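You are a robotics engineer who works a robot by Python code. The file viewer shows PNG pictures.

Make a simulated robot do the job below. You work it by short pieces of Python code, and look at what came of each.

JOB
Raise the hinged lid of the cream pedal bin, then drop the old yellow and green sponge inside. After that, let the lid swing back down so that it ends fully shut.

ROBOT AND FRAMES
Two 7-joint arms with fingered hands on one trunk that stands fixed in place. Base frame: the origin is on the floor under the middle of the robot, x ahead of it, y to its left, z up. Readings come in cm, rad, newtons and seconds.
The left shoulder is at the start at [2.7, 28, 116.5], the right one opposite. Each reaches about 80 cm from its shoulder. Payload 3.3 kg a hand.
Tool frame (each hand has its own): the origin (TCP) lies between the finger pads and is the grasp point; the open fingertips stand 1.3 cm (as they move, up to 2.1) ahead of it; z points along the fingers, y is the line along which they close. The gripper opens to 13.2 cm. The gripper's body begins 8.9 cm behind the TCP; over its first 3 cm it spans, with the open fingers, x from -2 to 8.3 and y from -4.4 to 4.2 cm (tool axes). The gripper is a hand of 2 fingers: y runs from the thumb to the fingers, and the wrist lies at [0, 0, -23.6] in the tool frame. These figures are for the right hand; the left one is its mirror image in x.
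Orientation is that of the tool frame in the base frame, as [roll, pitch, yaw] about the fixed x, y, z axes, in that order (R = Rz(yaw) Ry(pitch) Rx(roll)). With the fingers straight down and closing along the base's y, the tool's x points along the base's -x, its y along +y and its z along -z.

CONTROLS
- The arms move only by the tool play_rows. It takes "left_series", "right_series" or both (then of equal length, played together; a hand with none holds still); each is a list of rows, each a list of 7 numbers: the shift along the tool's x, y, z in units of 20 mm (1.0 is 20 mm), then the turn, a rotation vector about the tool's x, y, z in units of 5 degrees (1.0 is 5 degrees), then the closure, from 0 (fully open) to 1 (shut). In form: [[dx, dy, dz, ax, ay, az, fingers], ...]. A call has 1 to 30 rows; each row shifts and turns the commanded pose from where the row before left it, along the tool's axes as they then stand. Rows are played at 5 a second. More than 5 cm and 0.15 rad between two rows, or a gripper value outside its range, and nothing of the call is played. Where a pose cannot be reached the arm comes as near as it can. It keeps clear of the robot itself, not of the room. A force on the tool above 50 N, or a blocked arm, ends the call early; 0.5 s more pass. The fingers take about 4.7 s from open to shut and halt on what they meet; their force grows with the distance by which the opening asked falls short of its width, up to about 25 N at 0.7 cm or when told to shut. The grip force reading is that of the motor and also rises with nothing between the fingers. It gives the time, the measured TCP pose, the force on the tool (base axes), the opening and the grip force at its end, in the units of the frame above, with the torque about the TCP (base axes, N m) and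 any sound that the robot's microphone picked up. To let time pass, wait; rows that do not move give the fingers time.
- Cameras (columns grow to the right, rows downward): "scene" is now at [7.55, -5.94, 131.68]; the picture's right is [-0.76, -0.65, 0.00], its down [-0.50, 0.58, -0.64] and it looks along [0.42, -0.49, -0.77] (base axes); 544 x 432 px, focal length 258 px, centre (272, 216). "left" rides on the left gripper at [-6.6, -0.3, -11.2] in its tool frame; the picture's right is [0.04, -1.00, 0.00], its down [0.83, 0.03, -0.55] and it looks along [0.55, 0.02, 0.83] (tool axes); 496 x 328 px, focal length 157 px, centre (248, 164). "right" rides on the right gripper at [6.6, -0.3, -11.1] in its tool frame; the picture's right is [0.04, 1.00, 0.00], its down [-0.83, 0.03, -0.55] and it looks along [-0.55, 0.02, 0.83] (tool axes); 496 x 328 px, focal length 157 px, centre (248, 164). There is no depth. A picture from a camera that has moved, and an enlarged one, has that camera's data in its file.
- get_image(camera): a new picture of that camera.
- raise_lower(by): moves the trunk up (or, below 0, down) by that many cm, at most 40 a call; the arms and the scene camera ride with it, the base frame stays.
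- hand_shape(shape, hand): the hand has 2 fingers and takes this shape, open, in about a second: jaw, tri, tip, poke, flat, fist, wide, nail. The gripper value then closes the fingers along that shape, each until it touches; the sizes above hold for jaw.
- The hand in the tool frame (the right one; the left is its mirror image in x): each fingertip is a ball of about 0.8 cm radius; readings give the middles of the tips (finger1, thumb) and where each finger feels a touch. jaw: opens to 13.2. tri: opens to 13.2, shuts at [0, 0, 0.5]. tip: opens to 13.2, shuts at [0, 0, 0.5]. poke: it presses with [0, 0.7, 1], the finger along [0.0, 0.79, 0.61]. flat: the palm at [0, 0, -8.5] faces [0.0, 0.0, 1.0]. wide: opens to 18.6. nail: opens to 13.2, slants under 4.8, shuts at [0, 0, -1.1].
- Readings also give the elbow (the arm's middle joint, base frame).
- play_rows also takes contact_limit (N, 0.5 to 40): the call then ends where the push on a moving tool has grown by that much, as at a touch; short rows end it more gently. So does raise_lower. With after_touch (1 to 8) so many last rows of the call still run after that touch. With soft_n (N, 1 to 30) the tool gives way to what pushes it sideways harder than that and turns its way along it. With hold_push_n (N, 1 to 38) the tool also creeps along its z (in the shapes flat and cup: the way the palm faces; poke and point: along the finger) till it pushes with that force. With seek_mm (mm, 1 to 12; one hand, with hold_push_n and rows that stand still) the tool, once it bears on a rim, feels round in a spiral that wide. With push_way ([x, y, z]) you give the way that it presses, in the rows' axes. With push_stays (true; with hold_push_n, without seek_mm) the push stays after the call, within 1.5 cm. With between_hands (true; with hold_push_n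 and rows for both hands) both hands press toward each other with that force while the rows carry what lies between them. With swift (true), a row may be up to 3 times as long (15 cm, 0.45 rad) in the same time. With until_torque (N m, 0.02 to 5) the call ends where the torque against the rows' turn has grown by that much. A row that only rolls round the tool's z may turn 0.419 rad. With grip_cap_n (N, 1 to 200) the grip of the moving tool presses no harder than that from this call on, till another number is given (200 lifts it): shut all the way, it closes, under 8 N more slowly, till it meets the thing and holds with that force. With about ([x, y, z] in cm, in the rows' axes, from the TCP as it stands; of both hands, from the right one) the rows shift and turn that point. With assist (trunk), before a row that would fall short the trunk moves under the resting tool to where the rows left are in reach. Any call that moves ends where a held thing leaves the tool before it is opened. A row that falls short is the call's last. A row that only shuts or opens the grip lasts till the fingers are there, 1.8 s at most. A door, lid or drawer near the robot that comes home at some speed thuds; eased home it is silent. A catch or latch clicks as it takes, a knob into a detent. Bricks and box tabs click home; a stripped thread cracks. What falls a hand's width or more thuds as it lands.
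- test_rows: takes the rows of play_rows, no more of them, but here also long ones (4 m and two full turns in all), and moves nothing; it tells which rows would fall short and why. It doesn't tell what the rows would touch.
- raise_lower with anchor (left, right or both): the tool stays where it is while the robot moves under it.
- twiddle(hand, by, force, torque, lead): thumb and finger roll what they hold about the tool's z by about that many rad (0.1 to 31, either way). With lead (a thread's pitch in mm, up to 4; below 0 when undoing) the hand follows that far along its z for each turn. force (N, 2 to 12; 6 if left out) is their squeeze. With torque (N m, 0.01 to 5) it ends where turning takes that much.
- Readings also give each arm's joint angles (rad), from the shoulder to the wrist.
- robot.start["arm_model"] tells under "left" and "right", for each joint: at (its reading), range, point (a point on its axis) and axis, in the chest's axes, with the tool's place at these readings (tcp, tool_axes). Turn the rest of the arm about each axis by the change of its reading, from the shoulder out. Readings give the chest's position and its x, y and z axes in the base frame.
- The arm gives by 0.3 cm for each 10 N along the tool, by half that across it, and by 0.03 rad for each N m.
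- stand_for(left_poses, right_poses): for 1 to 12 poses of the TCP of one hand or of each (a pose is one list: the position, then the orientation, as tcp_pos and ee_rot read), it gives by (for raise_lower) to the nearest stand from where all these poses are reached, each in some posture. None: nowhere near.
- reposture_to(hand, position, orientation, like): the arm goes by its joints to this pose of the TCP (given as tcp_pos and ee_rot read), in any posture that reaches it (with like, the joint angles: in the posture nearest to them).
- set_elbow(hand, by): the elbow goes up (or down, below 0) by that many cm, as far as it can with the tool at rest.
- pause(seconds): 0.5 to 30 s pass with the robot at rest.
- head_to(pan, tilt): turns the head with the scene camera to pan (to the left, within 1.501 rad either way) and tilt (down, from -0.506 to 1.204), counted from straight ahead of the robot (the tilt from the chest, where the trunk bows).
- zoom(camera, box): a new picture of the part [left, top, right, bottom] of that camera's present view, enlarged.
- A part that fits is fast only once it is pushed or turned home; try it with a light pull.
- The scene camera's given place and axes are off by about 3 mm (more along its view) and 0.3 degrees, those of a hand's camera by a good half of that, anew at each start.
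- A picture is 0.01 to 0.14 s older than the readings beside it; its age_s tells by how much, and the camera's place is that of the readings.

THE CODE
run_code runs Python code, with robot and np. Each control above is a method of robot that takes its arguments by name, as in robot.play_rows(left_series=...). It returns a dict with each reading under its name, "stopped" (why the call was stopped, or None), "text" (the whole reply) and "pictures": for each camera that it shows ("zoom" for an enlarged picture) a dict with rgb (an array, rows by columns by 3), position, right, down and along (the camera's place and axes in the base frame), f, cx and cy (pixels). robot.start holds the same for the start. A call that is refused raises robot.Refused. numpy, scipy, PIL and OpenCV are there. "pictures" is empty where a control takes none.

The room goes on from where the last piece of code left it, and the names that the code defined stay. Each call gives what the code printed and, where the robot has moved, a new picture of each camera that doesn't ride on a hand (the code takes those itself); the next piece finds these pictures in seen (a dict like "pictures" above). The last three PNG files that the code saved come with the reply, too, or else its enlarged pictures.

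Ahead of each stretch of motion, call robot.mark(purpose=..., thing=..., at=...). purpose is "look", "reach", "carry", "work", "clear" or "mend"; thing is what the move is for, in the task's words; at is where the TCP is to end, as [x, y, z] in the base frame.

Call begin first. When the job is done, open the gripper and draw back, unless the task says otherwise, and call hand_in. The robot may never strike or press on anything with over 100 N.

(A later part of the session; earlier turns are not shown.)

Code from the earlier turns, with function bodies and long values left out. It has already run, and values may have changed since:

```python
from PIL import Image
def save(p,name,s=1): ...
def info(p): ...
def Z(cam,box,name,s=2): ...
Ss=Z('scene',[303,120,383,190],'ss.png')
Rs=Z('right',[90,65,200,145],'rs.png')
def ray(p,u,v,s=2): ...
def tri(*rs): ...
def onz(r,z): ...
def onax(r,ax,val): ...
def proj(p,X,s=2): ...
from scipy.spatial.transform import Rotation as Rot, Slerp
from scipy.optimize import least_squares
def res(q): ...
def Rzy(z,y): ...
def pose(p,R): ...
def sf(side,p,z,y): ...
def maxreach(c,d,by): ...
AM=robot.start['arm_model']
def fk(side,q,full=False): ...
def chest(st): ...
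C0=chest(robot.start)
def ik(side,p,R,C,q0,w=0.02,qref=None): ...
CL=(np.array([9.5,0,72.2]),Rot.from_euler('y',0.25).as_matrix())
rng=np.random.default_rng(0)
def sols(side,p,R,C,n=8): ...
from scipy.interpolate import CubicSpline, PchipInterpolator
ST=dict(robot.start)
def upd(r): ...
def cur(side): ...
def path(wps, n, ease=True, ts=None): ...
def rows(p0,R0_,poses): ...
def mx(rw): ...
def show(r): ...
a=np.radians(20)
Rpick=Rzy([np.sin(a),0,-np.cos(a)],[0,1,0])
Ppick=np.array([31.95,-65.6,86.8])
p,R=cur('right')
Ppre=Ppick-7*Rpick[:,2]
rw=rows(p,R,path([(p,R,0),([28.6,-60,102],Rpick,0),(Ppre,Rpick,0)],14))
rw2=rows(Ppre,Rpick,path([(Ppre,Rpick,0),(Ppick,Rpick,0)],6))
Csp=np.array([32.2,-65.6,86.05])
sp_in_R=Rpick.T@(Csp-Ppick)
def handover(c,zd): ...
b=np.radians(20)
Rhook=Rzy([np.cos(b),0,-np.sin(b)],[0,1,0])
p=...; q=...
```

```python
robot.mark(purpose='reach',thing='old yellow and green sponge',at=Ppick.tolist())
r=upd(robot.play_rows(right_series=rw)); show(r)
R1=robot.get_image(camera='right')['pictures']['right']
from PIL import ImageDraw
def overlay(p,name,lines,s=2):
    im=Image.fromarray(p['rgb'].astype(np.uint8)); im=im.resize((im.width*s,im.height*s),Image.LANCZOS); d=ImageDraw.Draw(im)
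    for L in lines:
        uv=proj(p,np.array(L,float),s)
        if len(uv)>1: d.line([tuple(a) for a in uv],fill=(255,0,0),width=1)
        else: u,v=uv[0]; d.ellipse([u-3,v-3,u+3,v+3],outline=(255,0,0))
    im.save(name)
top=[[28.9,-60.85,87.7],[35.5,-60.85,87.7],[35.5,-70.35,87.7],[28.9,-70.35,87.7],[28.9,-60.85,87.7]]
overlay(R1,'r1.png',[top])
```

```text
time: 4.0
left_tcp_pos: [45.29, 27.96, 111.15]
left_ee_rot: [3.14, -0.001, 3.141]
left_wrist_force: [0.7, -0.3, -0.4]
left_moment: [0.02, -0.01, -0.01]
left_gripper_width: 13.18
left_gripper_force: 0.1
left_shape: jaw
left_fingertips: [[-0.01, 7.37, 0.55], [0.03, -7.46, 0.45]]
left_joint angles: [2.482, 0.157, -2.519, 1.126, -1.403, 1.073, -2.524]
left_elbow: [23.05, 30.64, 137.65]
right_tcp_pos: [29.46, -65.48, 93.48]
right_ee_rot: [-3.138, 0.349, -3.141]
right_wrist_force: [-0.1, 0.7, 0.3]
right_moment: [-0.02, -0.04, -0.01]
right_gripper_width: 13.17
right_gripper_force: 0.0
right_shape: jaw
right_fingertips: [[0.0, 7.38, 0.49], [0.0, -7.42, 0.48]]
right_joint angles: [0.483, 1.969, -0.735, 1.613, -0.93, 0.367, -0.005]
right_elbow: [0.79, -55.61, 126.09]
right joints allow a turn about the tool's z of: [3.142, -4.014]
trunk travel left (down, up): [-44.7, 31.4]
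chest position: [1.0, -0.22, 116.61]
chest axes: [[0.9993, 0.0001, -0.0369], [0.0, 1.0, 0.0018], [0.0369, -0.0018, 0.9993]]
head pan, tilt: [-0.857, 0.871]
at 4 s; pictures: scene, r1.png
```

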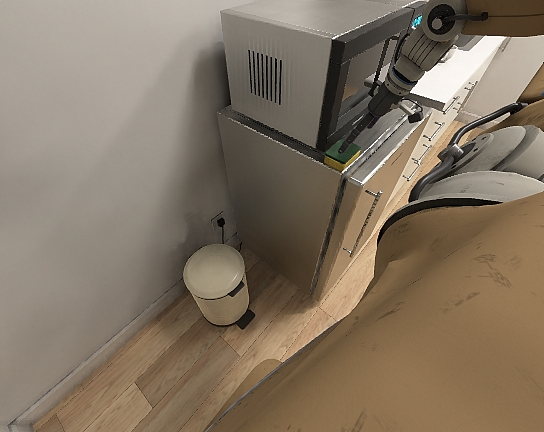

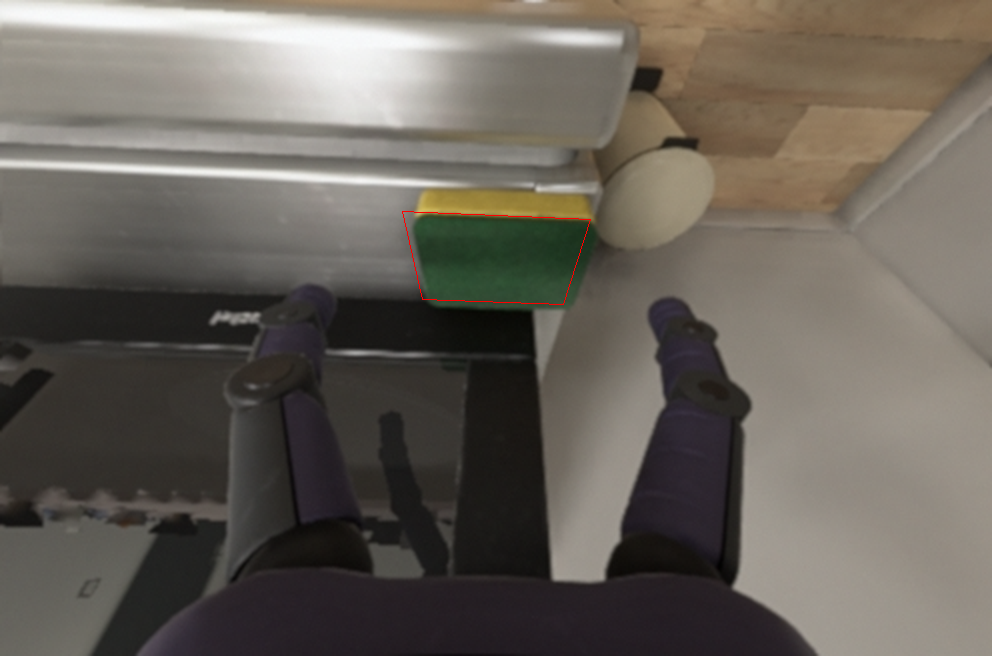

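```python
for a1,a2,a3 in [((602,219),(578,170),(582,530)),((573,311),(640,445),(323,408)),((431,306),(285,428),(542,228)),((411,212),(174,157),(783,332))]:
    print(tri(ray(R1,*a1),ray(Rs,*a2)),tri(ray(R1,*a1),ray(Rs,*a2),ray(Ss,*a3)))
p,R=cur('right')
print(proj(R1,[p+R@np.array(t) for t in ST['right_fingertips']]))
print(tri(ray(R1,598,190),ray(Ss,530,662),ray(Rs,655,153)), tri(ray(R1,536,188),ray(Ss,612,578),ray(Rs,512,146)))
```

```text
(array([ 28.76, -60.41,  87.94]), [0.09, 0.09]) (array([ 28.66, -60.44,  88.05]), [0.06, 0.17, 0.13])
(array([ 35.33, -60.38,  88.45]), [0.07, 0.07]) (array([ 35.26, -60.37,  88.33]), [0.09, 0.18, 0.24])
(array([ 35.29, -69.66,  88.45]), [0.03, 0.03]) (array([ 35.2 , -69.66,  88.36]), [0.11, 0.14, 0.24])
(array([ 28.86, -69.95,  87.94]), [0.13, 0.13]) (array([ 28.82, -69.94,  87.98]), [0.13, 0.15, 0.05])
[[669.52 311.56]
 [319.7  299.54]]
(array([ 28.8 , -59.97,  84.75]), [0.14, 0.17, 0.06]) (array([ 28.77, -63.5 ,  84.95]), [0.11, 0.14, 0.09])
at 4 s; pictures: none, as the robot has not moved
```

```python
def brief(r,sides=('left','right')):
    print('stopped:',r['stopped'],'t',r.get('time'))
    for l in r['text'].split('\n'):
        if any(l.startswith(s) for s in ('left','right')) and not any(l.startswith(s) for s in sides): continue
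        print(' ',l)
Csp=np.array([32.1,-65.1,86.5]); Ppick=np.array([31.8,-65.1,87.3])
p,R=cur('right')
rw=rows(p,R,path([(p,R,0),(Ppick,Rpick,0.08)],7))
robot.mark(purpose='reach',thing='old yellow and green sponge',at=Ppick.tolist())
r=upd(robot.play_rows(right_series=rw)); brief(r,['right'])
if not r['stopped'] and np.linalg.norm(r['right_wrist_force'])<4:
    r=upd(robot.play_rows(right_series=[[0,0,0,0,0,0,1]]*2,grip_cap_n=8)); brief(r,['right'])
R2=robot.get_image(camera='right')['pictures']['right']; save(R2,'r2.png',2)
S2=Z('scene',[303,110,393,190],'s2.png')
```

```text
stopped: None t 5.8
  time: 5.8
  right_tcp_pos: [31.74, -65.0, 87.14]
  right_ee_rot: [3.136, 0.349, 3.139]
  right_wrist_force: [0.2, -0.3, -1.0]
  right_moment: [0.0, 0.02, -0.02]
  right_gripper_width: 11.92
  right_gripper_force: 0.0
  right_shape: jaw
  right_fingertips: [[-0.02, 6.79, 0.49], [0.01, -6.97, 0.5]]
  right_joint angles: [0.401, 1.799, -0.714, 1.532, -0.881, 0.257, -0.033]
  right_elbow: [3.19, -56.8, 121.83]
  right joints allow a turn about the tool's z of: [3.142, -4.014]
  trunk travel left (down, up): [-44.7, 31.4]
  chest position: [1.02, -0.22, 116.61]
  chest axes: [[0.9993, 0.0001, -0.0371], [0.0, 1.0, 0.0019], [0.0371, -0.0019, 0.9993]]
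  head pan, tilt: [-0.857, 0.871]
stopped: None t 9.1
  time: 9.1
  right_tcp_pos: [31.78, -64.99, 87.19]
  right_ee_rot: [3.136, 0.349, 3.139]
  right_wrist_force: [0.2, -1.1, 1.1]
  right_mean force: [0.06, 0.04, 0.24]
  right_moment: [-0.02, 0.01, 0.0]
  right_gripper_width: 6.22
  right_gripper_force: 8.0
  right_shape: jaw
  right_fingertips: [[-0.03, 3.4, 0.45], [0.0, -4.56, 0.51]]
  right_joint angles: [0.401, 1.801, -0.712, 1.534, -0.881, 0.255, -0.031]
  right_elbow: [3.19, -56.8, 121.83]
  right joints allow a turn about the tool's z of: [3.142, -4.014]
  trunk travel left (down, up): [-44.7, 31.4]
  chest position: [1.03, -0.22, 116.61]
  chest axes: [[0.9993, 0.0001, -0.0371], [0.0, 1.0, 0.0019], [0.0371, -0.0019, 0.9993]]
  head pan, tilt: [-0.857, 0.871]
s2.png {'position': [7.51, -6.08, 131.71], 'right': [-0.7564, -0.6541, 0.001], 'down': [-0.5022, 0.5797, -0.6417], 'along': [0.4192, -0.4859, -0.767], 'f': 1394.5, 'cx': -138.4, 'cy': 572.4, 'age_s': 0.029, 'rgb': (432, 544, 3)}
at 9 s; pictures: scene, r2.png, s2.png
```

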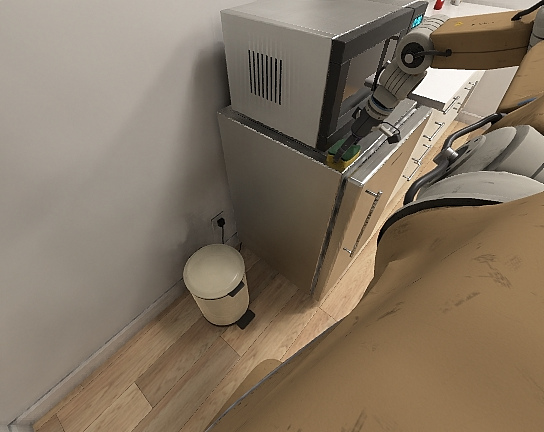

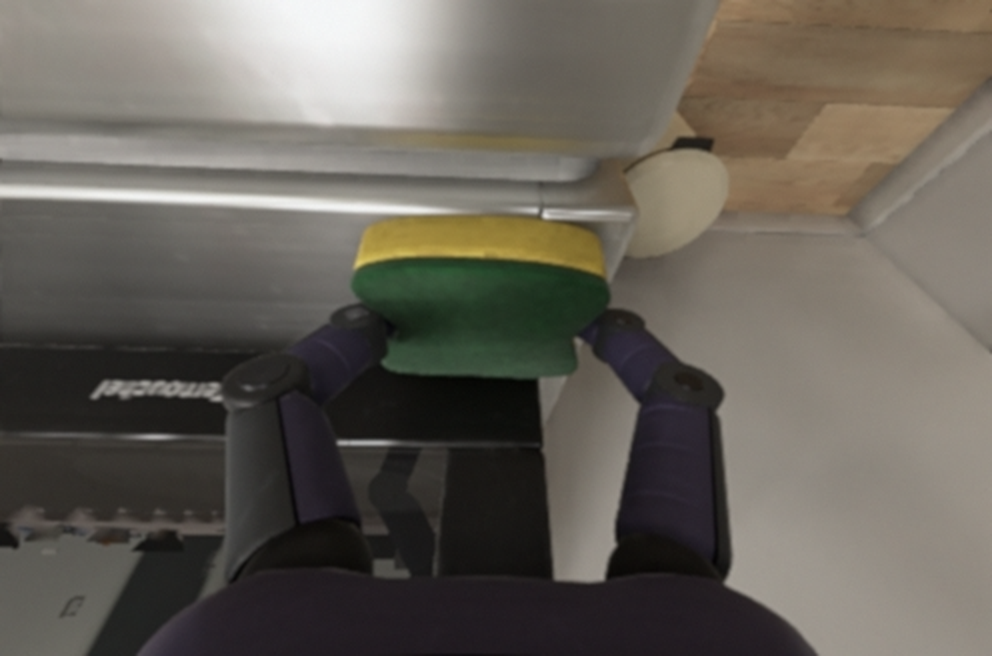

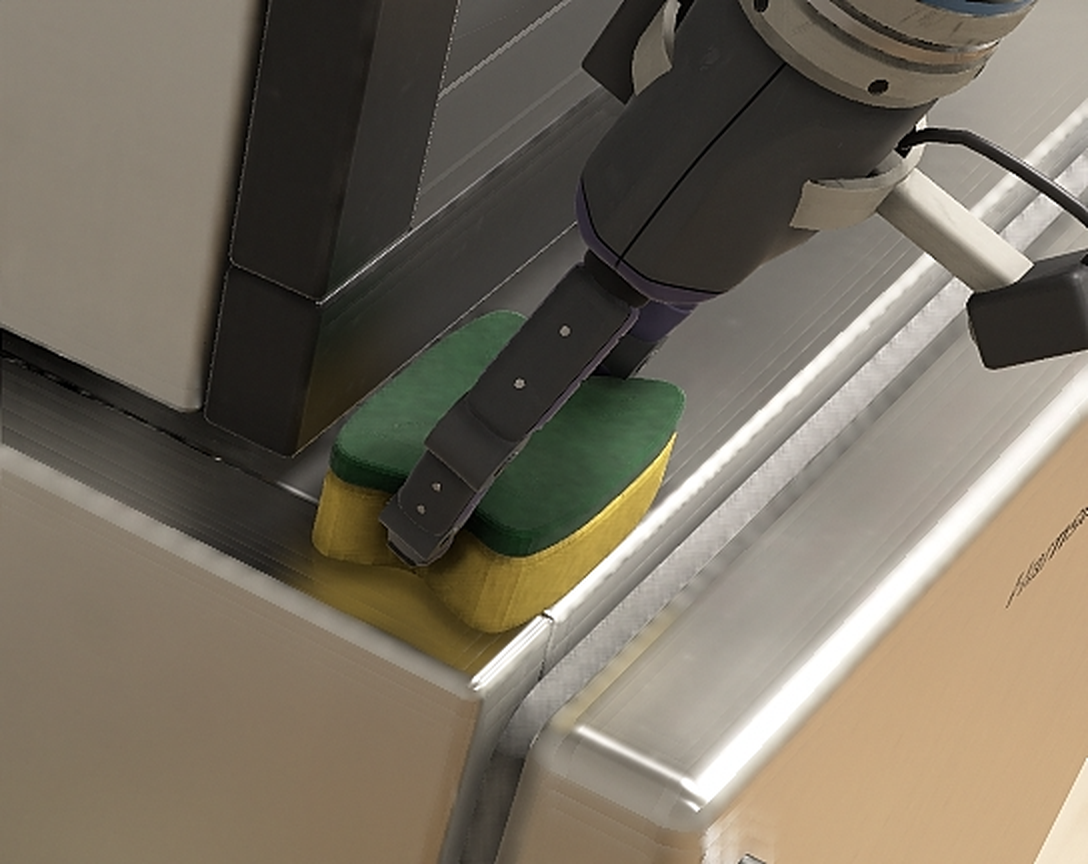

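```python
pr,Rr=cur('right'); pl,Rl=cur('left')
sp_in_R=Rr.T@(np.array([32.1,-65.55,86.5])-pr); print(sp_in_R)
CH=np.array([42,-11,94.])
_,RL,PR,RR=handover(CH,[0.45,-0.85,-0.3]); PL=CH-2.0*RL[:,2]
PLpre=PL-8*RL[:,2]
def mix(Ra,Rb_,t): return Slerp([0,1],Rot.from_matrix([Ra,Rb_]))(t).as_matrix()
N=28
pR=path([(pr,Rr,1),(pr+[-1.5,1.5,4.5],Rr,1),([31.5,-50,95],mix(Rr,RR,0.2),1),(PR,RR,1)],N,ts=[0,0.1,0.35,1])
pLs=path([(pl,Rl,0),([44,10,103.5],mix(Rl,RL,0.5),0.1),(PLpre,RL,0.2)],N,ts=[0,.5,1])
rwR=rows(pr,Rr,pR); rwL=rows(pl,Rl,pLs); print(mx(rwR),mx(rwL))
show(robot.test_rows(left_series=rwL,right_series=rwR))
C=chest(ST); q=np.array(ST['left_joint angles']); q2=np.array(ST['right_joint angles'])
for i,((p,R,g),(p2,R2_,g2)) in enumerate(zip(pLs,pR)):
    q,e,pts=ik('left',p,R,C,q); q2,e2,pts2=ik('right',p2,R2_,C,q2)
    sw=pts[5]-pts[1]; u=sw/np.linalg.norm(sw); c=pts[1]+u*((pts[3]-pts[1])@u); rad=np.linalg.norm(pts[3]-c)
    if i%3==0: print(i,q,round(e,2),'el',pts[3],'maxy',round(c[1]+rad*np.sqrt(1-u[1]**2),1),'wr',pts[5],'| R',round(e2,2),pts2[3],pts2[5])
```

```text
[-0.07 -0.56  0.76]
(np.float64(2.883299505729822), np.float64(0.031021323440411145)) (np.float64(1.8343516644560132), np.float64(0.1011705285265934))
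right hand would fall short: row 28 (row 28: joint 1, 2 at its end (1 is at the shoulder); short by 0.6 cm and 0.0 rad; another posture of the arm reaches the last pose; with assist the robot looks for a place from which the rows are in reach)
left fingertips at the last pose, as now bent (base frame): [[31.1, -6.4, 96.9], [44.3, 0.6, 96.9]]
right fingertips at the last pose, as now bent (base frame): [[40.3, -8.0, 95.4], [43.6, -14.3, 93.1]]
0 [ 2.46  0.14 -2.53  1.09 -1.4   1.09 -2.51] 0.0 el [ 23.48  30.36 137.05] maxy 38.9 wr [ 45.52  27.79 134.61] | R 0.0 [  2.99 -56.93 121.81] [ 23.48 -65.04 109.98]
3 [ 2.38  0.14 -2.46  1.02 -1.43  1.15 -2.39] 0.0 el [ 24.89  30.04 135.54] maxy 37.7 wr [ 46.68  27.09 133.12] | R 0.0 [  1.19 -56.23 124.68] [ 22.22 -63.81 113.64]
6 [ 2.26  0.23 -2.19  1.03 -1.44  1.07 -2.05] 0.0 el [ 26.54  32.35 132.94] maxy 37.3 wr [ 47.62  26.4  130.03] | R 0.0 [  0.44 -55.77 125.98] [ 22.75 -59.21 116.23]
9 [ 2.07  0.41 -1.81  1.19 -1.36  0.85 -1.61] 0.0 el [ 27.73  36.96 128.67] maxy 38.9 wr [ 47.26  26.   126.18] | R 0.0 [  1.57 -55.99 125.54] [ 23.88 -52.02 117.26]
12 [ 1.85  0.56 -1.52  1.43 -1.19  0.64 -1.16] 0.0 el [ 27.97  41.05 123.11] maxy 41.4 wr [ 45.63  25.57 121.77] | R 0.0 [  5.08 -55.64 126.32] [ 25.56 -46.07 117.2 ]
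15 [ 1.61  0.67 -1.35  1.68 -0.98  0.42 -0.79] 0.0 el [ 27.14  43.86 117.46] maxy 43.9 wr [ 42.58  24.7  117.04] | R 0.0 [ 10.38 -52.83 130.27] [ 27.86 -39.89 117.05]
18 [ 1.38  0.73 -1.27  1.93 -0.76  0.13 -0.5 ] 0.0 el [ 25.68  45.41 112.39] maxy 45.5 wr [ 38.    23.02 112.23] | R 0.0 [ 16.39 -48.43 132.6 ] [ 30.73 -33.43 116.8 ]
21 [ 1.17  0.73 -1.26  2.12 -0.55 -0.21 -0.35] 0.0 el [ 24.25  45.43 107.66] maxy 45.6 wr [ 32.62  20.54 107.83] | R 0.0 [ 21.56 -43.31 132.99] [ 33.97 -26.97 116.46]
24 [ 1.01  0.69 -1.27  2.22 -0.38 -0.45 -0.36] 0.0 el [ 23.1   44.45 103.9 ] maxy 44.7 wr [ 28.72  18.42 105.13] | R 0.0 [ 25.75 -42.63 127.2 ] [ 36.39 -22.49 116.17]
27 [ 0.93  0.66 -1.28  2.25 -0.29 -0.55 -0.4 ] 0.0 el [ 22.35  43.72 101.93] maxy 44.0 wr [ 26.97  17.38 104.02] | R 1.08 [ 26.34 -42.58 125.89] [ 36.9  -21.9  115.76]
at 9 s; pictures: scene
```

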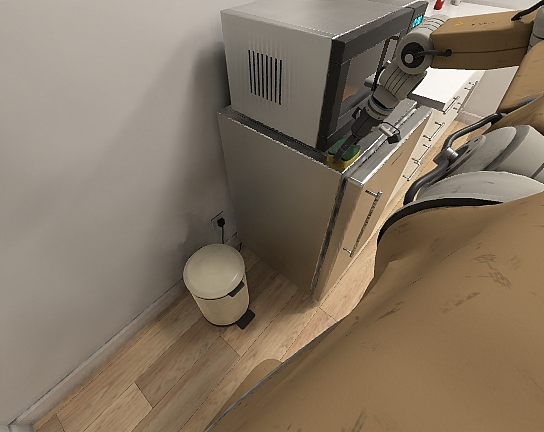

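```python
def handover2(c,zd,roll):
    RL0=Rzy(zd,-np.cross([0,0,1],zd)); RL=RL0@Rot.from_euler('z',np.radians(roll)).as_matrix()
    Rsp=np.c_[-RL[:,1],-RL[:,2],RL[:,0]]; RR=Rsp@Rpick; c=np.array(c,float)
    return c-2.0*RL[:,2],RL,c-RR@sp_in_R,RR
for CH,roll in (([45,-11,86],30),([45,-11,82],30),([44,-11,80],15),([42,-11,78],0)):
    PL,RL,PR,RR=handover2(CH,[0.45,-0.85,-0.3],roll); PLpre=PL-7*RL[:,2]; print('==',CH,roll,RR[:,2])
    pR=path([(pr,Rr,1),(pr+[-1.2,1.5,3.5],Rr,1),([32,-51,90.5],mix(Rr,RR,0.25),1),(PR,RR,1)],N,ts=[0,0.09,0.33,1])
    pLs=path([(pl,Rl,0),((pl+PLpre)/2+[1,-3,0],mix(Rl,RL,0.5),0.1),(PLpre,RL,0.2)],N,ts=[0,.5,1])
    rwR=rows(pr,Rr,pR); rwL=rows(pl,Rl,pLs); print(mx(rwR),mx(rwL))
    print(robot.test_rows(left_series=rwL,right_series=rwR)['text'].split('\n')[0])
    more=[(PR-6*RR[:,2],RR,1)]+[(np.array(p)+[-6,0,40],Rhook,1) for p in ([41,-30,34],[45.5,-30,33.5],[48,-30,46],[55,-30,55],[62,-30,59])]
    print(robot.test_rows(right_series=rows(pr,Rr,pR[1::2]+more))['text'].split('\n')[0])
    q=np.array(ST['left_joint angles']); q2=np.array(ST['right_joint angles']); my=0
    for i,((p,R,g),(p2,R2_,g2)) in enumerate(zip(pLs,pR)):
        q,e,pts=ik('left',p,R,C,q); q2,e2,pts2=ik('right',p2,R2_,C,q2)
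        sw=pts[5]-pts[1]; u=sw/np.linalg.norm(sw); c=pts[1]+u*((pts[3]-pts[1])@u); rad=np.linalg.norm(pts[3]-c); my=max(my,c[1]+rad*np.sqrt(1-u[1]**2))
        if i%9==0: print(i,q,round(e,2),'el',pts[3],'| R',q2,round(e2,2),pts2[3],pts2[5])
    print('max left elbow y',my)
```

```text
== [45, -11, 86] 30 [ 0.59  0.53 -0.61]
(np.float64(2.9271575610638063), np.float64(0.035475942081499956)) (np.float64(2.033864634704743), np.float64(0.08434815503498787))
every row is in reach
every row is in reach
0 [ 2.46  0.15 -2.51  1.11 -1.4   1.08 -2.5 ] 0.0 el [ 23.42  30.63 137.08] | R [ 0.4   1.8  -0.69  1.53 -0.9   0.25 -0.03] 0.0 [  3.   -56.94 121.79] [ 23.5  -65.01 109.95]
9 [ 2.06  0.51 -1.8   1.44 -1.17  0.68 -1.56] 0.0 el [ 26.96  39.69 127.87] | R [ 0.63  1.92 -0.88  2.12 -0.72  0.1   0.3 ] 0.0 [ -0.37 -56.24 124.21] [ 21.71 -53.27 111.35]
18 [ 1.42  0.7  -1.55  1.89 -0.54  0.02 -0.95] 0.0 el [ 26.38  44.45 112.4 ] | R [ 0.72  1.3  -0.81  2.39 -0.89 -0.44  0.51] 0.0 [ 10.39 -55.61 110.13] [ 25.11 -35.78 106.06]
27 [ 0.95  0.6  -1.56  1.93  0.03 -0.33 -1.11] 0.0 el [ 22.93  41.97 100.98] | R [ 0.73  0.74 -0.94  2.11 -0.76 -0.7   0.21] 0.0 [ 18.72 -46.14 100.06] [ 30.37 -23.39 101.09]
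max left elbow y 44.559863067148186
== [45, -11, 82] 30 [ 0.59  0.53 -0.61]
(np.float64(2.993742796431837), np.float64(0.035475942081499956)) (np.float64(2.1260669171849313), np.float64(0.08434815503498787))
every row is in reach
every row is in reach
0 [ 2.46  0.15 -2.51  1.11 -1.4   1.08 -2.5 ] 0.0 el [ 23.42  30.67 137.07] | R [ 0.4   1.8  -0.69  1.53 -0.9   0.25 -0.03] 0.0 [  3.   -56.94 121.79] [ 23.5  -65.01 109.95]
9 [ 2.03  0.52 -1.81  1.47 -1.14  0.65 -1.55] 0.0 el [ 27.13  39.98 127.15] | R [ 0.63  1.92 -0.88  2.12 -0.72  0.1   0.3 ] 0.0 [ -0.37 -56.24 124.21] [ 21.71 -53.27 111.34]
18 [ 1.37  0.69 -1.59  1.85 -0.48  0.01 -1.03] 0.0 el [ 26.24  44.18 110.86] | R [ 0.67  1.29 -0.86  2.35 -0.8  -0.46  0.42] 0.0 [ 10.07 -55.57 109.61] [ 25.11 -35.78 104.31]
27 [ 0.87  0.56 -1.59  1.81  0.1  -0.24 -1.18] 0.0 el [22.01 41.09 99.17] | R [ 0.63  0.74 -0.99  2.02 -0.55 -0.67 -0.01] 0.0 [ 16.95 -45.94  98.31] [ 30.37 -23.39  97.09]
max left elbow y 44.41104195889054
== [44, -11, 80] 15 [ 0.39  0.48 -0.78]
(np.float64(3.0167554106509136), np.float64(0.029385938582079395)) (np.float64(2.1780935660033465), np.float64(0.09255095855063057))
every row is in reach
every row is in reach
0 [ 2.46  0.15 -2.51  1.11 -1.4   1.08 -2.5 ] 0.0 el [ 23.46  30.61 137.04] | R [ 0.4   1.8  -0.69  1.53 -0.9   0.25 -0.03] 0.0 [  3.   -56.94 121.79] [ 23.5  -65.01 109.95]
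9 [ 2.    0.51 -1.79  1.42 -1.18  0.68 -1.51] 0.0 el [ 27.64  39.58 126.38] | R [ 0.56  1.87 -0.72  2.08 -0.88  0.12  0.31] 0.0 [  1.11 -56.56 123.43] [ 23.21 -52.99 112.07]
18 [ 1.28  0.69 -1.53  1.83 -0.5   0.04 -0.9 ] 0.0 el [ 25.63  44.25 108.93] | R [ 0.75  1.09 -0.68  2.25 -1.3  -0.35  0.59] 0.0 [ 14.25 -53.07 106.61] [ 28.33 -35.   106.05]
27 [ 0.76  0.55 -1.53  1.78  0.09 -0.21 -1.01] 0.0 el [20.26 40.81 97.21] | R [ 0.77  0.59 -0.87  1.87 -1.11 -0.6   0.28] 0.0 [ 21.07 -42.44  98.93] [ 34.11 -22.34  99.21]
max left elbow y 44.38246603073168
== [42, -11, 78] 0 [ 0.17  0.41 -0.9 ]
(np.float64(3.0315407418891906), np.float64(0.028214356673881516)) (np.float64(2.236885078705903), np.float64(0.1011705285265934))
every row is in reach
every row is in reach
0 [ 2.46  0.15 -2.52  1.1  -1.4   1.08 -2.5 ] 0.0 el [ 23.48  30.55 137.02] | R [ 0.4   1.8  -0.69  1.53 -0.9   0.25 -0.03] 0.0 [  3.   -56.94 121.79] [ 23.5  -65.01 109.95]
9 [ 1.96  0.5  -1.77  1.38 -1.22  0.71 -1.47] 0.0 el [ 28.04  39.31 125.62] | R [ 0.47  1.79 -0.52  2.04 -1.06  0.13  0.31] 0.0 [  2.81 -56.89 122.08] [ 24.75 -52.65 112.7 ]
18 [ 1.18  0.7  -1.48  1.82 -0.51  0.06 -0.77] 0.0 el [ 24.69  44.53 107.03] | R [ 1.05  1.01 -0.95  2.13 -1.44 -0.21  0.67] 0.0 [ 18.36 -51.55 108.8 ] [ 31.42 -33.81 107.08]
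27 [ 0.65  0.55 -1.47  1.78  0.1  -0.19 -0.85] 0.0 el [17.98 40.68 95.29] | R [ 1.04  0.51 -1.12  1.67 -1.28 -0.39  0.46] 0.0 [ 25.81 -40.07 103.3 ] [ 37.51 -20.48 100.03]
max left elbow y 44.6013201208208
at 9 s; pictures: scene
```

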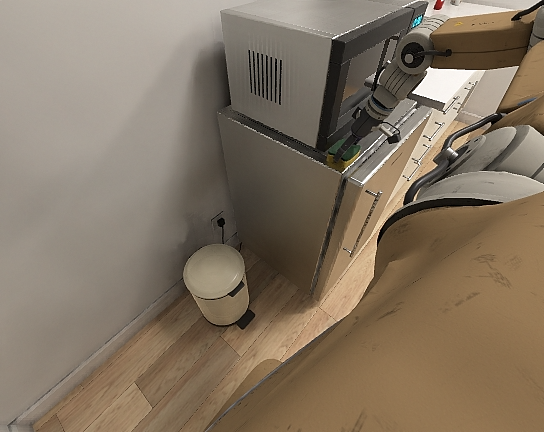

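```python
CH=np.array([45,-11,87.])
PL,RL,PR,RR=handover2(CH,[0.45,-0.85,-0.3],30); PLpre=PL-7*RL[:,2]
pR=path([(pr,Rr,1),(pr+[-1.2,1.2,3.5],Rr,1),([32,-51,90.5],mix(Rr,RR,0.2),1),(PR,RR,1)],N,ts=[0,0.08,0.32,1])
pLs=path([(pl,Rl,0),((pl+PLpre)/2+[1,-3,0],mix(Rl,RL,0.5),0.08),(PLpre,RL,0.15)],N,ts=[0,.5,1])
rwR=rows(pr,Rr,pR); rwL=rows(pl,Rl,pLs)
t=robot.test_rows(left_series=rwL,right_series=rwR)['text']; print(t)
assert t.startswith('every')
robot.mark(purpose='carry',thing='old yellow and green sponge',at=PR.tolist())
r=upd(robot.play_rows(left_series=rwL,right_series=rwR)); brief(r)
L3=robot.get_image(camera='left')['pictures']['left']
R3=robot.get_image(camera='right')['pictures']['right']
def box(c,Rsp,h=(3.3,4.7,1.65)):
    V=lambda a,b,c_:c+Rsp@(np.array([a,b,c_])*h)
    L=[[V(-1,-1,s),V(1,-1,s),V(1,1,s),V(-1,1,s),V(-1,-1,s)] for s in(-1,1)]
    return L+[[V(a,b,-1),V(a,b,1)] for a in(-1,1) for b in(-1,1)]
pr,Rr=cur('right'); B=box(pr+Rr@sp_in_R,Rr@Rpick.T)
overlay(L3,'l3.png',B); overlay(R3,'r3.png',B)
```

```text
every row is in reach
left fingertips at the last pose, as now bent (base frame): [[35.0, -5.8, 86.1], [47.4, -1.7, 93.2]]
right fingertips at the last pose, as now bent (base frame): [[43.2, -8.0, 88.2], [46.5, -14.3, 86.0]]
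stopped: stopped in row 14 (right hand): the held thing left the tool; the commanded pose is now the measured one t 12.6
  time: 12.6
  left_tcp_pos: [44.17, 9.03, 100.3]
  left_ee_rot: [-2.551, -0.379, -2.567]
  left_wrist_force: [0.9, -0.1, -0.3]
  left_moment: [0.0, 0.01, 0.03]
  left_gripper_width: 11.88
  left_gripper_force: 0.0
  left_shape: jaw
  left_fingertips: [[0.02, 6.82, 0.46], [-0.03, -6.88, 0.5]]
  left_joint angles: [1.874, 0.632, -1.681, 1.676, -0.911, 0.468, -1.18]
  left_elbow: [27.13, 43.13, 122.85]
  right_tcp_pos: [34.09, -40.28, 90.12]
  right_ee_rot: [2.956, 0.545, -3.055]
  right_wrist_force: [0.2, -0.5, 0.4]
  right_moment: [-0.01, -0.02, 0.0]
  right_gripper_width: 0.97
  right_gripper_force: 0.1
  right_shape: jaw
  right_fingertips: [[0.03, 0.85, 0.43], [0.03, -1.76, 0.48]]
  right_joint angles: [0.621, 1.782, -0.775, 2.347, -0.761, -0.108, 0.473]
  right_elbow: [2.04, -56.75, 120.99]
  left joints allow a turn about the tool's z of: [2.094, -4.363]
  right joints allow a turn about the tool's z of: [2.443, -3.491]
  trunk travel left (down, up): [-44.7, 31.4]
  chest position: [1.06, -0.09, 116.48]
  chest axes: [[0.9993, 0.0, -0.0372], [0.0, 1.0, 0.0012], [0.0372, -0.0012, 0.9993]]
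  head pan, tilt: [-0.857, 0.871]
  heard: thud, thud
  stopped in row 14 (right hand): the held thing left the tool; the commanded pose is now the measured one
at 13 s; pictures: scene, l3.png, r3.png
```

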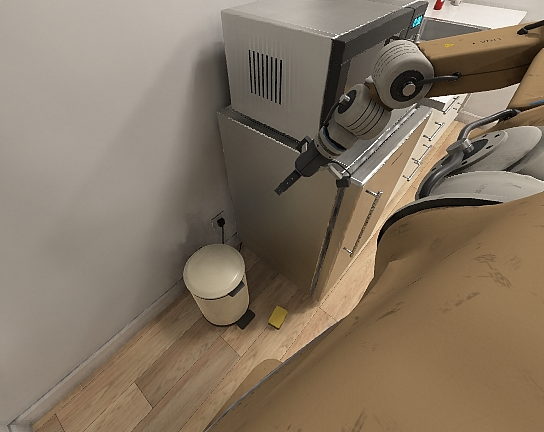

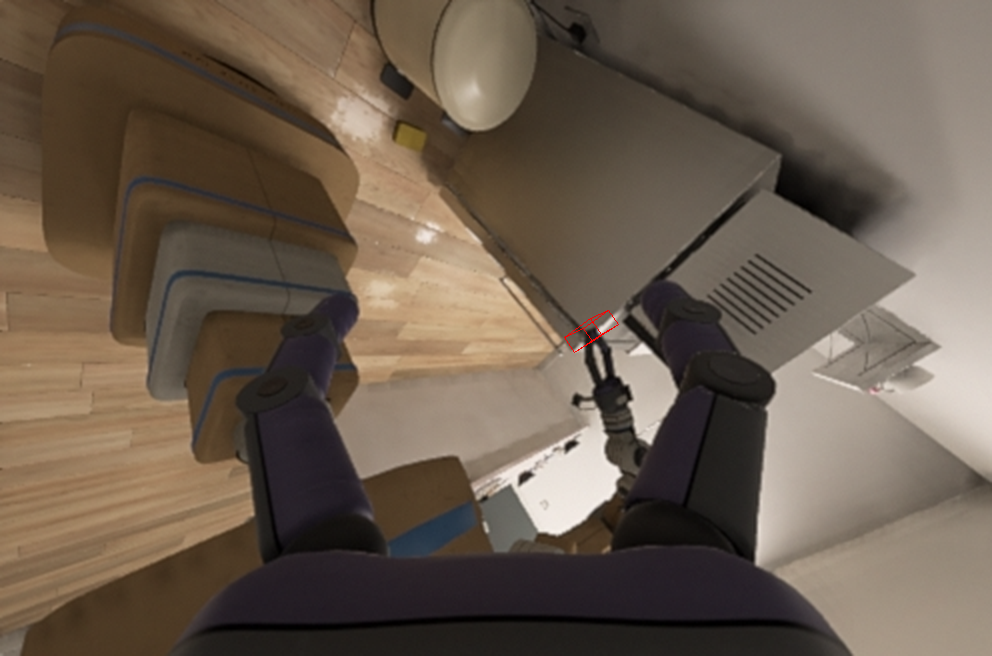

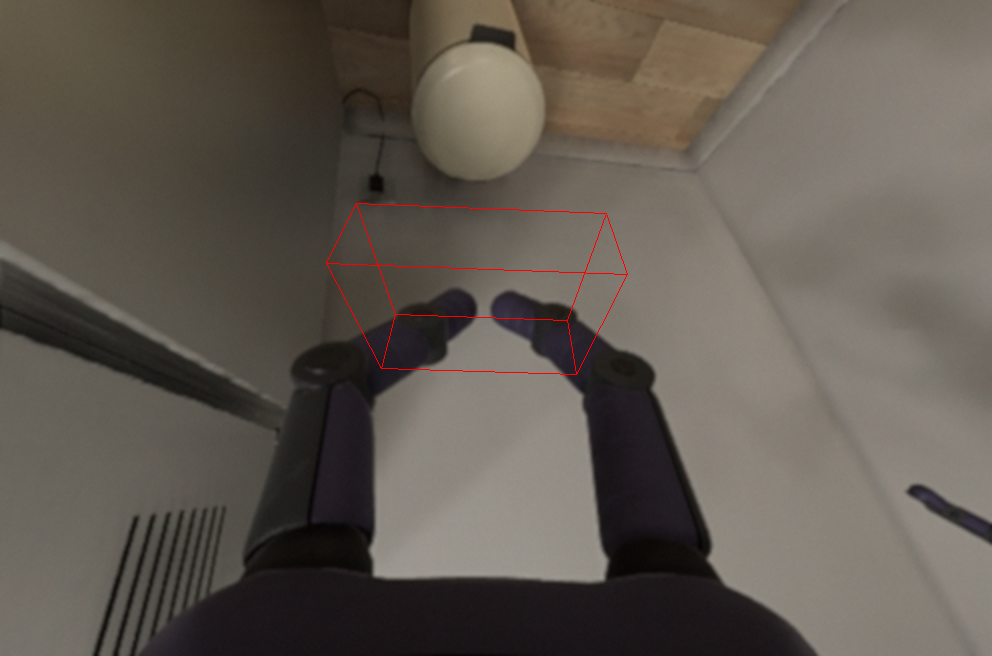

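```python
S4=Z('scene',[238,285,318,350],'s4.png')
L4=Z('left',[170,40,240,95],'l4.png')
print(onz(ray(seen['scene'],278,316,1),3.3), onz(ray(L3,410,136),3.3))
```

```text
s4.png {'position': [7.52, -5.97, 131.64], 'right': [-0.7563, -0.6542, 0.0015], 'down': [-0.5022, 0.5792, -0.6421], 'along': [0.4192, -0.4864, -0.7666], 'f': 1716.3, 'cx': 232.1, 'cy': -458.6, 'age_s': 0.041, 'rgb': (432, 544, 3)}
l4.png {'position': [49.02, 19.38, 106.59], 'right': [0.5925, -0.6052, 0.5317], 'down': [-0.6942, -0.0486, 0.7181], 'along': [-0.4088, -0.7946, -0.4488], 'f': 937.3, 'cx': 504.4, 'cy': 739.5, 'age_s': 0.03, 'rgb': (328, 496, 3)}
[ 33.7  -41.02   3.3 ] [ 34.33 -40.56   3.3 ]
at 13 s; pictures: s4.png, l4.png
```

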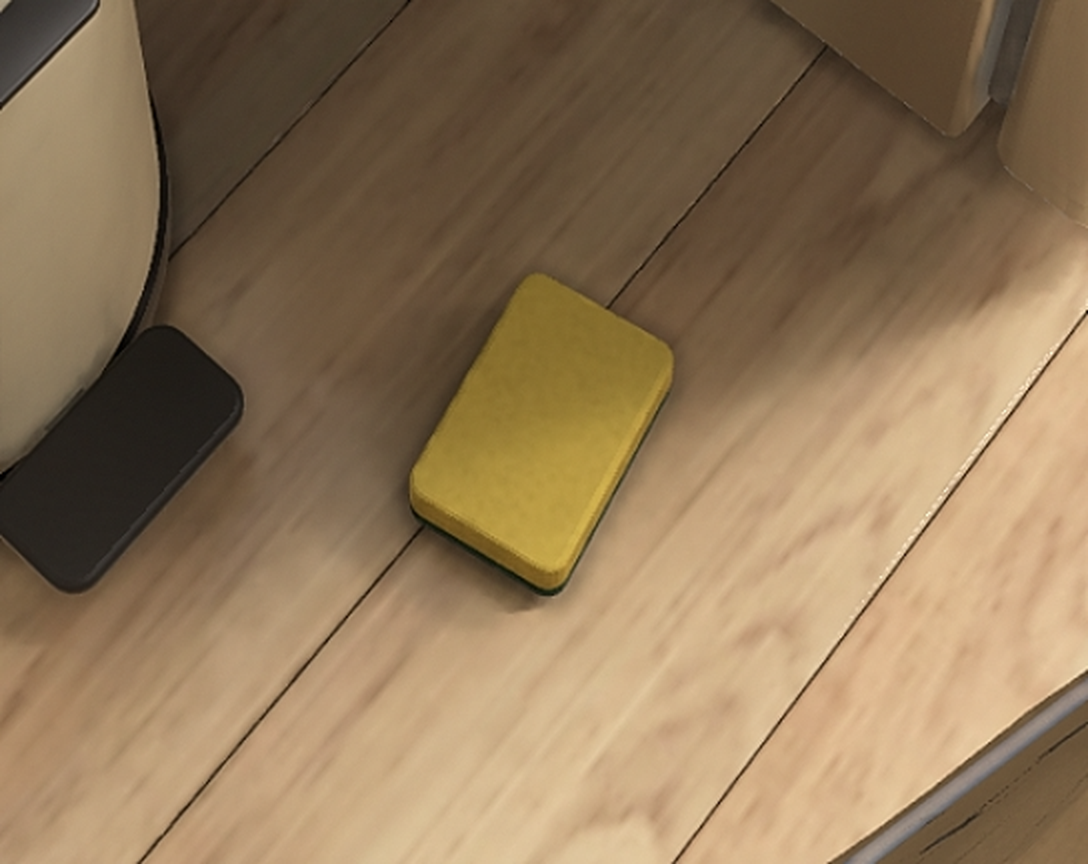

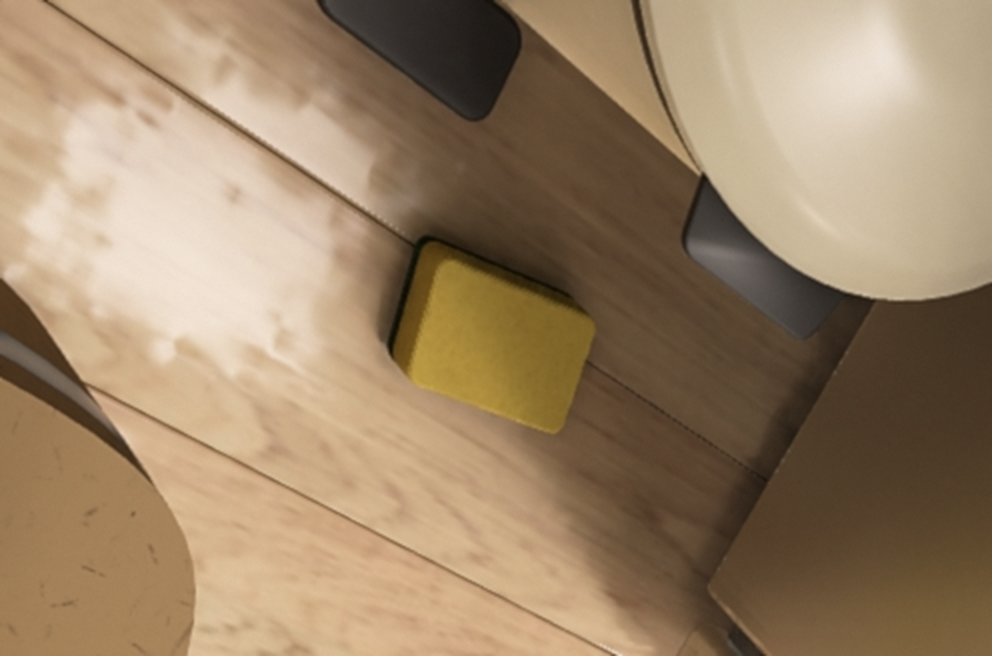

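```python
cs=[]
for a1,a2 in [((407,485),(438,254)),((559,578),(411,384)),((679,352),(560,438)),((531,267),(600,316))]:
    print(tri(ray(S4,*a1),ray(L4,*a2)),onz(ray(S4,*a1),3.3),onz(ray(L4,*a2),3.3)); cs.append((onz(ray(S4,*a1),3.3)+onz(ray(L4,*a2),3.3))/2)
cs=np.array(cs); Cf=cs.mean(0); ul=(cs[0]+cs[1]-cs[2]-cs[3])/2; uw=(cs[0]+cs[3]-cs[1]-cs[2])/2
print(Cf,ul,np.linalg.norm(ul),uw,np.linalg.norm(uw))
for zd in ([0.3,-0.17,-0.94],[0.15,-0.17,-0.97],[0.04,-0.15,-0.98]):
    print(zd,[(z,sf('right',[Cf[0],Cf[1],z],zd,uw),sf('right',[Cf[0],Cf[1],z],zd,-uw),sf('right',[Cf[0],Cf[1],z],zd,ul)) for z in (7,6,5,4,3,2)])
pr,Rr=cur('right')
for y in (uw,-uw,ul):
    Rg=Rzy([0.2,-0.17,-0.96],y)
    print(robot.test_rows(right_series=rows(pr,Rr,[(np.array([Cf[0],Cf[1],55]),Rg,0.3),(np.array([Cf[0],Cf[1],1.8]),Rg,.3)]))['text'])
```

```text
(array([ 35.94, -35.93,   3.1 ]), [0.15, 0.15]) [ 35.79 -35.77   3.3 ] [ 36.05 -35.96   3.3 ]
(array([ 29.74, -37.11,   3.7 ]), [0.38, 0.38]) [ 29.55 -36.9    3.3 ] [ 29.89 -37.67   3.3 ]
(array([ 31.43, -46.09,   3.71]), [0.27, 0.27]) [ 31.32 -46.01   3.3 ] [ 31.52 -46.6    3.3 ]
(array([ 37.83, -45.16,   3.05]), [0.31, 0.31]) [ 37.55 -44.85   3.3 ] [ 38.05 -45.28   3.3 ]
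[ 33.72 -41.13   3.3 ] [-1.79  9.11  0.  ] 9.284440052002143 [6.29 1.33 0.  ] 6.431552440254588
[0.3, -0.17, -0.94] [(7, -40.0, -40.0, -40.0), (6, -40.0, -40.0, -40.0), (5, -40.0, -40.0, -40.0), (4, -40.0, -40.0, -40.0), (3, None, None, None), (2, None, None, None)]
[0.15, -0.17, -0.97] [(7, -40.0, -40.0, -40.0), (6, -40.0, -40.0, -40.0), (5, -40.0, -40.0, -40.0), (4, None, None, None), (3, None, None, None), (2, None, None, None)]
[0.04, -0.15, -0.98] [(7, -40.0, -40.0, -40.0), (6, -40.0, -40.0, -40.0), (5, None, None, None), (4, None, None, None), (3, None, None, None), (2, None, None, None)]
right hand would fall short: row 2 (row 2: the arm is stretched; short by 42.8 cm and 0.0 rad; the last pose is in reach with the trunk moved by -40.0 cm; with assist the robot looks for a place from which the rows are in reach)
right fingertips at the last pose, as now bent (base frame): [[34.2, -41.0, 1.4], [32.2, -41.5, 1.1]]
right hand would fall short: row 2 (row 2: the arm is stretched; short by 42.8 cm and 0.0 rad; the last pose is in reach with the trunk moved by -40.0 cm; with assist the robot looks for a place from which the rows are in reach)
right fingertips at the last pose, as now bent (base frame): [[33.1, -41.3, 1.2], [35.1, -40.8, 1.6]]
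right hand would fall short: row 2 (row 2: the arm is stretched; short by 43.0 cm and 0.0 rad; the last pose is in reach with the trunk moved by -40.0 cm; with assist the robot looks for a place from which the rows are in reach)
right fingertips at the last pose, as now bent (base frame): [[33.6, -40.6, 1.2], [33.9, -42.6, 1.6]]
at 13 s; pictures: scene
```

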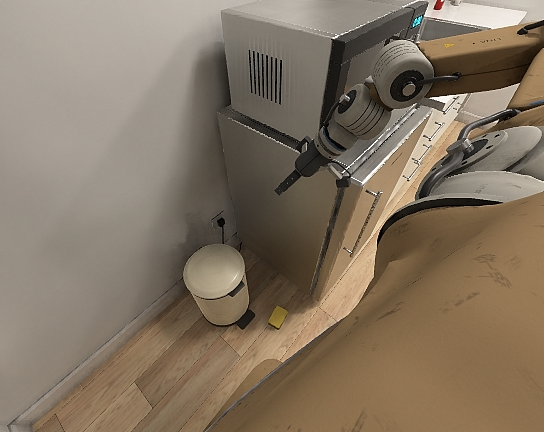

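```python
def dirv(az,el): az,el=np.radians([az,el]); return np.array([np.cos(el)*np.cos(az),np.cos(el)*np.sin(az),-np.sin(el)])
for az in (-50,-60,-70,-80):
    out=[]
    for el in (15,22,30,38):
        zd=dirv(az,el); best=None
        for y in (-20,-22,-23,-24,-25,-26,-27,-28,-29,-30):
            b=sf('left',[44,y,38.5],zd,-np.cross([0,0,1],zd))
            if b is None: break
            best=y
        out.append((el,best))
    print(az,out)
C=chest(ST)
for y in (uw,-uw):
    Rg=Rzy([0.15,-0.15,-0.97],y); q=np.array(ST['right_joint angles'])
    for p,R,g in path([(pr,Rr,0),([32,-39,58],Rg,0)],10): q,e,pts=ik('right',p,R,C,q)
    print(q,e,pts[3])
```

```text
-50 [(15, -23), (22, -24), (30, -24), (38, -23)]
-60 [(15, -25), (22, -26), (30, -26), (38, -24)]
-70 [(15, -26), (22, -27), (30, -26), (38, -25)]
-80 [(15, -25), (22, -26), (30, -26), (38, -25)]
[ 0.42  0.79 -0.97  1.44 -0.85 -0.82  1.44] 2.3385813213356434e-06 [ 12.4  -47.15  96.61]
[ 0.62  0.84 -1.31  1.45 -0.81 -0.72 -1.51] 3.384083032044653e-06 [ 15.16 -47.76  98.88]
at 13 s; pictures: scene
```

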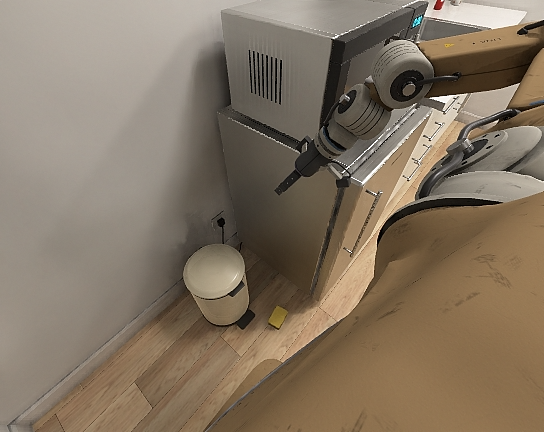

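```python
Rg=Rzy([0.08,-0.17,-0.98],uw); print(Rg)
zd=dirv(-68,22); RLh=Rzy(zd,-np.cross([0,0,1],zd))
pl,Rl=cur('left'); pr,Rr=cur('right')
N=22
rwR=rows(pr,Rr,path([(pr,Rr,0.92),([31.5,-39,62],Rg,0.25)],N))
rwL=rows(pl,Rl,path([(pl,Rl,0.1),([40.5,-11,85],RLh,0.95)],N))
t=robot.test_rows(left_series=rwL,right_series=rwR)['text']; print(t,mx(rwR),mx(rwL))
assert t.startswith('every')
robot.mark(purpose='mend',thing='old yellow and green sponge',at=[33.7,-41.1,2.2])
r=upd(robot.play_rows(left_series=rwL,right_series=rwR)); brief(r)
```

```text
[[-0.2   0.98  0.08]
 [ 0.96  0.21 -0.17]
 [-0.18  0.04 -0.98]]
every row is in reach
left fingertips at the last pose, as now bent (base frame): [[34.3, -13.9, 85.0], [47.0, -8.8, 84.9]]
right fingertips at the last pose, as now bent (base frame): [[32.1, -38.9, 61.6], [30.1, -39.3, 61.5]] (np.float64(1.5929723839818806), np.float64(0.08676419638361105)) (np.float64(1.4353401636916125), np.float64(0.0707955994662247))
stopped: None t 18.4
  time: 18.4
  left_tcp_pos: [40.37, -10.86, 85.09]
  left_ee_rot: [3.138, -1.191, -1.184]
  left_wrist_force: [-0.5, -0.1, -0.6]
  left_moment: [0.02, -0.02, 0.01]
  left_gripper_width: 0.75
  left_gripper_force: 0.1
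  left_shape: jaw
  left_fingertips: [[0.03, 1.12, 0.46], [0.04, -1.27, 0.43]]
  left_joint angles: [0.949, 0.344, -1.541, 1.703, -0.113, -0.314, -0.574]
  left_elbow: [25.38, 35.19, 99.35]
  right_tcp_pos: [31.44, -38.79, 61.93]
  right_ee_rot: [3.1, 0.187, 1.776]
  right_wrist_force: [0.6, -0.1, 0.1]
  right_moment: [-0.04, -0.01, 0.0]
  right_gripper_width: 9.85
  right_gripper_force: 0.0
  right_shape: jaw
  right_fingertips: [[-0.04, 5.72, 0.6], [-0.05, -5.84, 0.59]]
  right_joint angles: [0.508, 0.808, -0.937, 1.553, -1.222, -0.852, 1.738]
  right_elbow: [13.88, -47.2, 98.13]
  left joints allow a turn about the tool's z of: [2.967, -4.189]
  right joints allow a turn about the tool's z of: [4.887, -5.411]
  trunk travel left (down, up): [-44.7, 31.4]
  chest position: [1.1, -0.09, 116.46]
  chest axes: [[0.9993, 0.0, -0.0377], [0.0, 1.0, 0.0012], [0.0377, -0.0012, 0.9993]]
  head pan, tilt: [-0.857, 0.871]
at 18 s; pictures: scene
```

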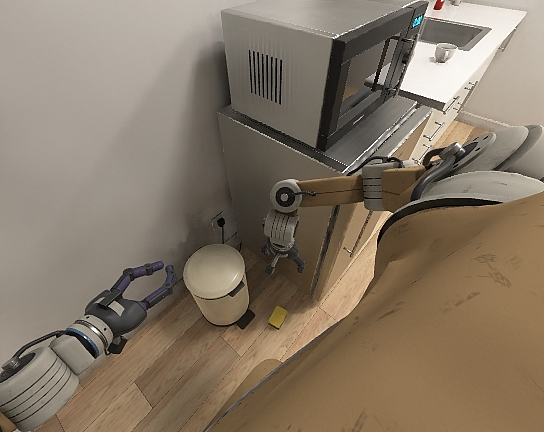

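```python
r=upd(robot.raise_lower(by=-28)); brief(r)
```

```text
stopped: None t 22.4
  time: 22.4
  left_tcp_pos: [40.41, -10.9, 57.26]
  left_ee_rot: [3.131, -1.187, -1.177]
  left_wrist_force: [0.1, -1.0, 0.3]
  left_moment: [0.01, 0.0, 0.01]
  left_gripper_width: 0.75
  left_gripper_force: 0.1
  left_shape: jaw
  left_fingertips: [[0.03, 1.12, 0.46], [0.04, -1.27, 0.43]]
  left_joint angles: [0.833, 0.332, -1.208, 1.841, -0.318, -0.456, -0.796]
  left_elbow: [23.47, 35.17, 65.6]
  right_tcp_pos: [31.45, -38.91, 34.11]
  right_ee_rot: [3.106, 0.182, 1.78]
  right_wrist_force: [0.1, 0.2, 0.2]
  right_moment: [0.02, -0.02, 0.0]
  right_gripper_width: 9.85
  right_gripper_force: 0.1
  right_shape: jaw
  right_fingertips: [[-0.04, 5.72, 0.6], [-0.05, -5.84, 0.59]]
  right_joint angles: [0.45, 0.794, -0.644, 1.689, -1.337, -0.97, 1.726]
  right_elbow: [13.84, -47.34, 68.02]
  trunk travel left (down, up): [-16.7, 59.4]
  chest position: [4.85, -0.13, 88.49]
  chest axes: [[0.9744, 0.0003, -0.2248], [0.0, 1.0, 0.0012], [0.2248, -0.0012, 0.9744]]
  head pan, tilt: [-0.857, 0.871]
at 22 s; pictures: scene
```

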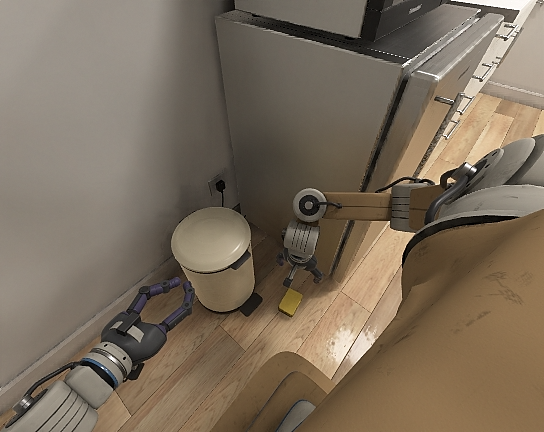

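```python
r=upd(robot.raise_lower(by=-16.7)); brief(r)
R5=robot.get_image(camera='right')['pictures']['right']; overlay(R5,'r5.png',[list(cs)+[cs[0]]])
L5=robot.get_image(camera='left')['pictures']['left']
tab=[[47.4,-26.0,35.4],[44.92,-26.4,35.4],[44.92,-33.2,35.4],[47.4,-33.6,35.4]]
rim=[[59.3+12.45*np.cos(a),-29.7+12.45*np.sin(a),34.84] for a in np.linspace(0,2*np.pi,60)]
overlay(L5,'l5.png',[tab,rim])
```

```text
stopped: None t 25.0
  time: 25.0
  left_tcp_pos: [40.41, -10.91, 40.57]
  left_ee_rot: [3.14, -1.187, -1.187]
  left_wrist_force: [0.9, -0.3, -0.1]
  left_moment: [-0.03, -0.02, -0.01]
  left_gripper_width: 0.75
  left_gripper_force: 0.0
  left_shape: jaw
  left_fingertips: [[0.03, 1.12, 0.46], [0.04, -1.27, 0.43]]
  left_joint angles: [0.833, 0.295, -1.058, 1.976, -0.389, -0.585, -0.948]
  left_elbow: [22.95, 34.03, 45.4]
  right_tcp_pos: [31.47, -38.85, 17.42]
  right_ee_rot: [3.103, 0.183, 1.782]
  right_wrist_force: [0.1, 0.5, -0.2]
  right_moment: [-0.03, 0.01, -0.02]
  right_gripper_width: 9.85
  right_gripper_force: 0.1
  right_shape: jaw
  right_fingertips: [[-0.04, 5.72, 0.6], [-0.05, -5.84, 0.59]]
  right_joint angles: [0.454, 0.789, -0.457, 1.841, -1.395, -1.052, 1.738]
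  right_elbow: [13.46, -47.57, 49.57]
  trunk travel left (down, up): [0.0, 76.1]
  chest position: [9.31, -0.11, 71.77]
  chest axes: [[0.9018, 0.0005, -0.4321], [0.0, 1.0, 0.0012], [0.4321, -0.0011, 0.9018]]
  head pan, tilt: [-0.857, 0.871]
at 25 s; pictures: scene, r5.png, l5.png
```

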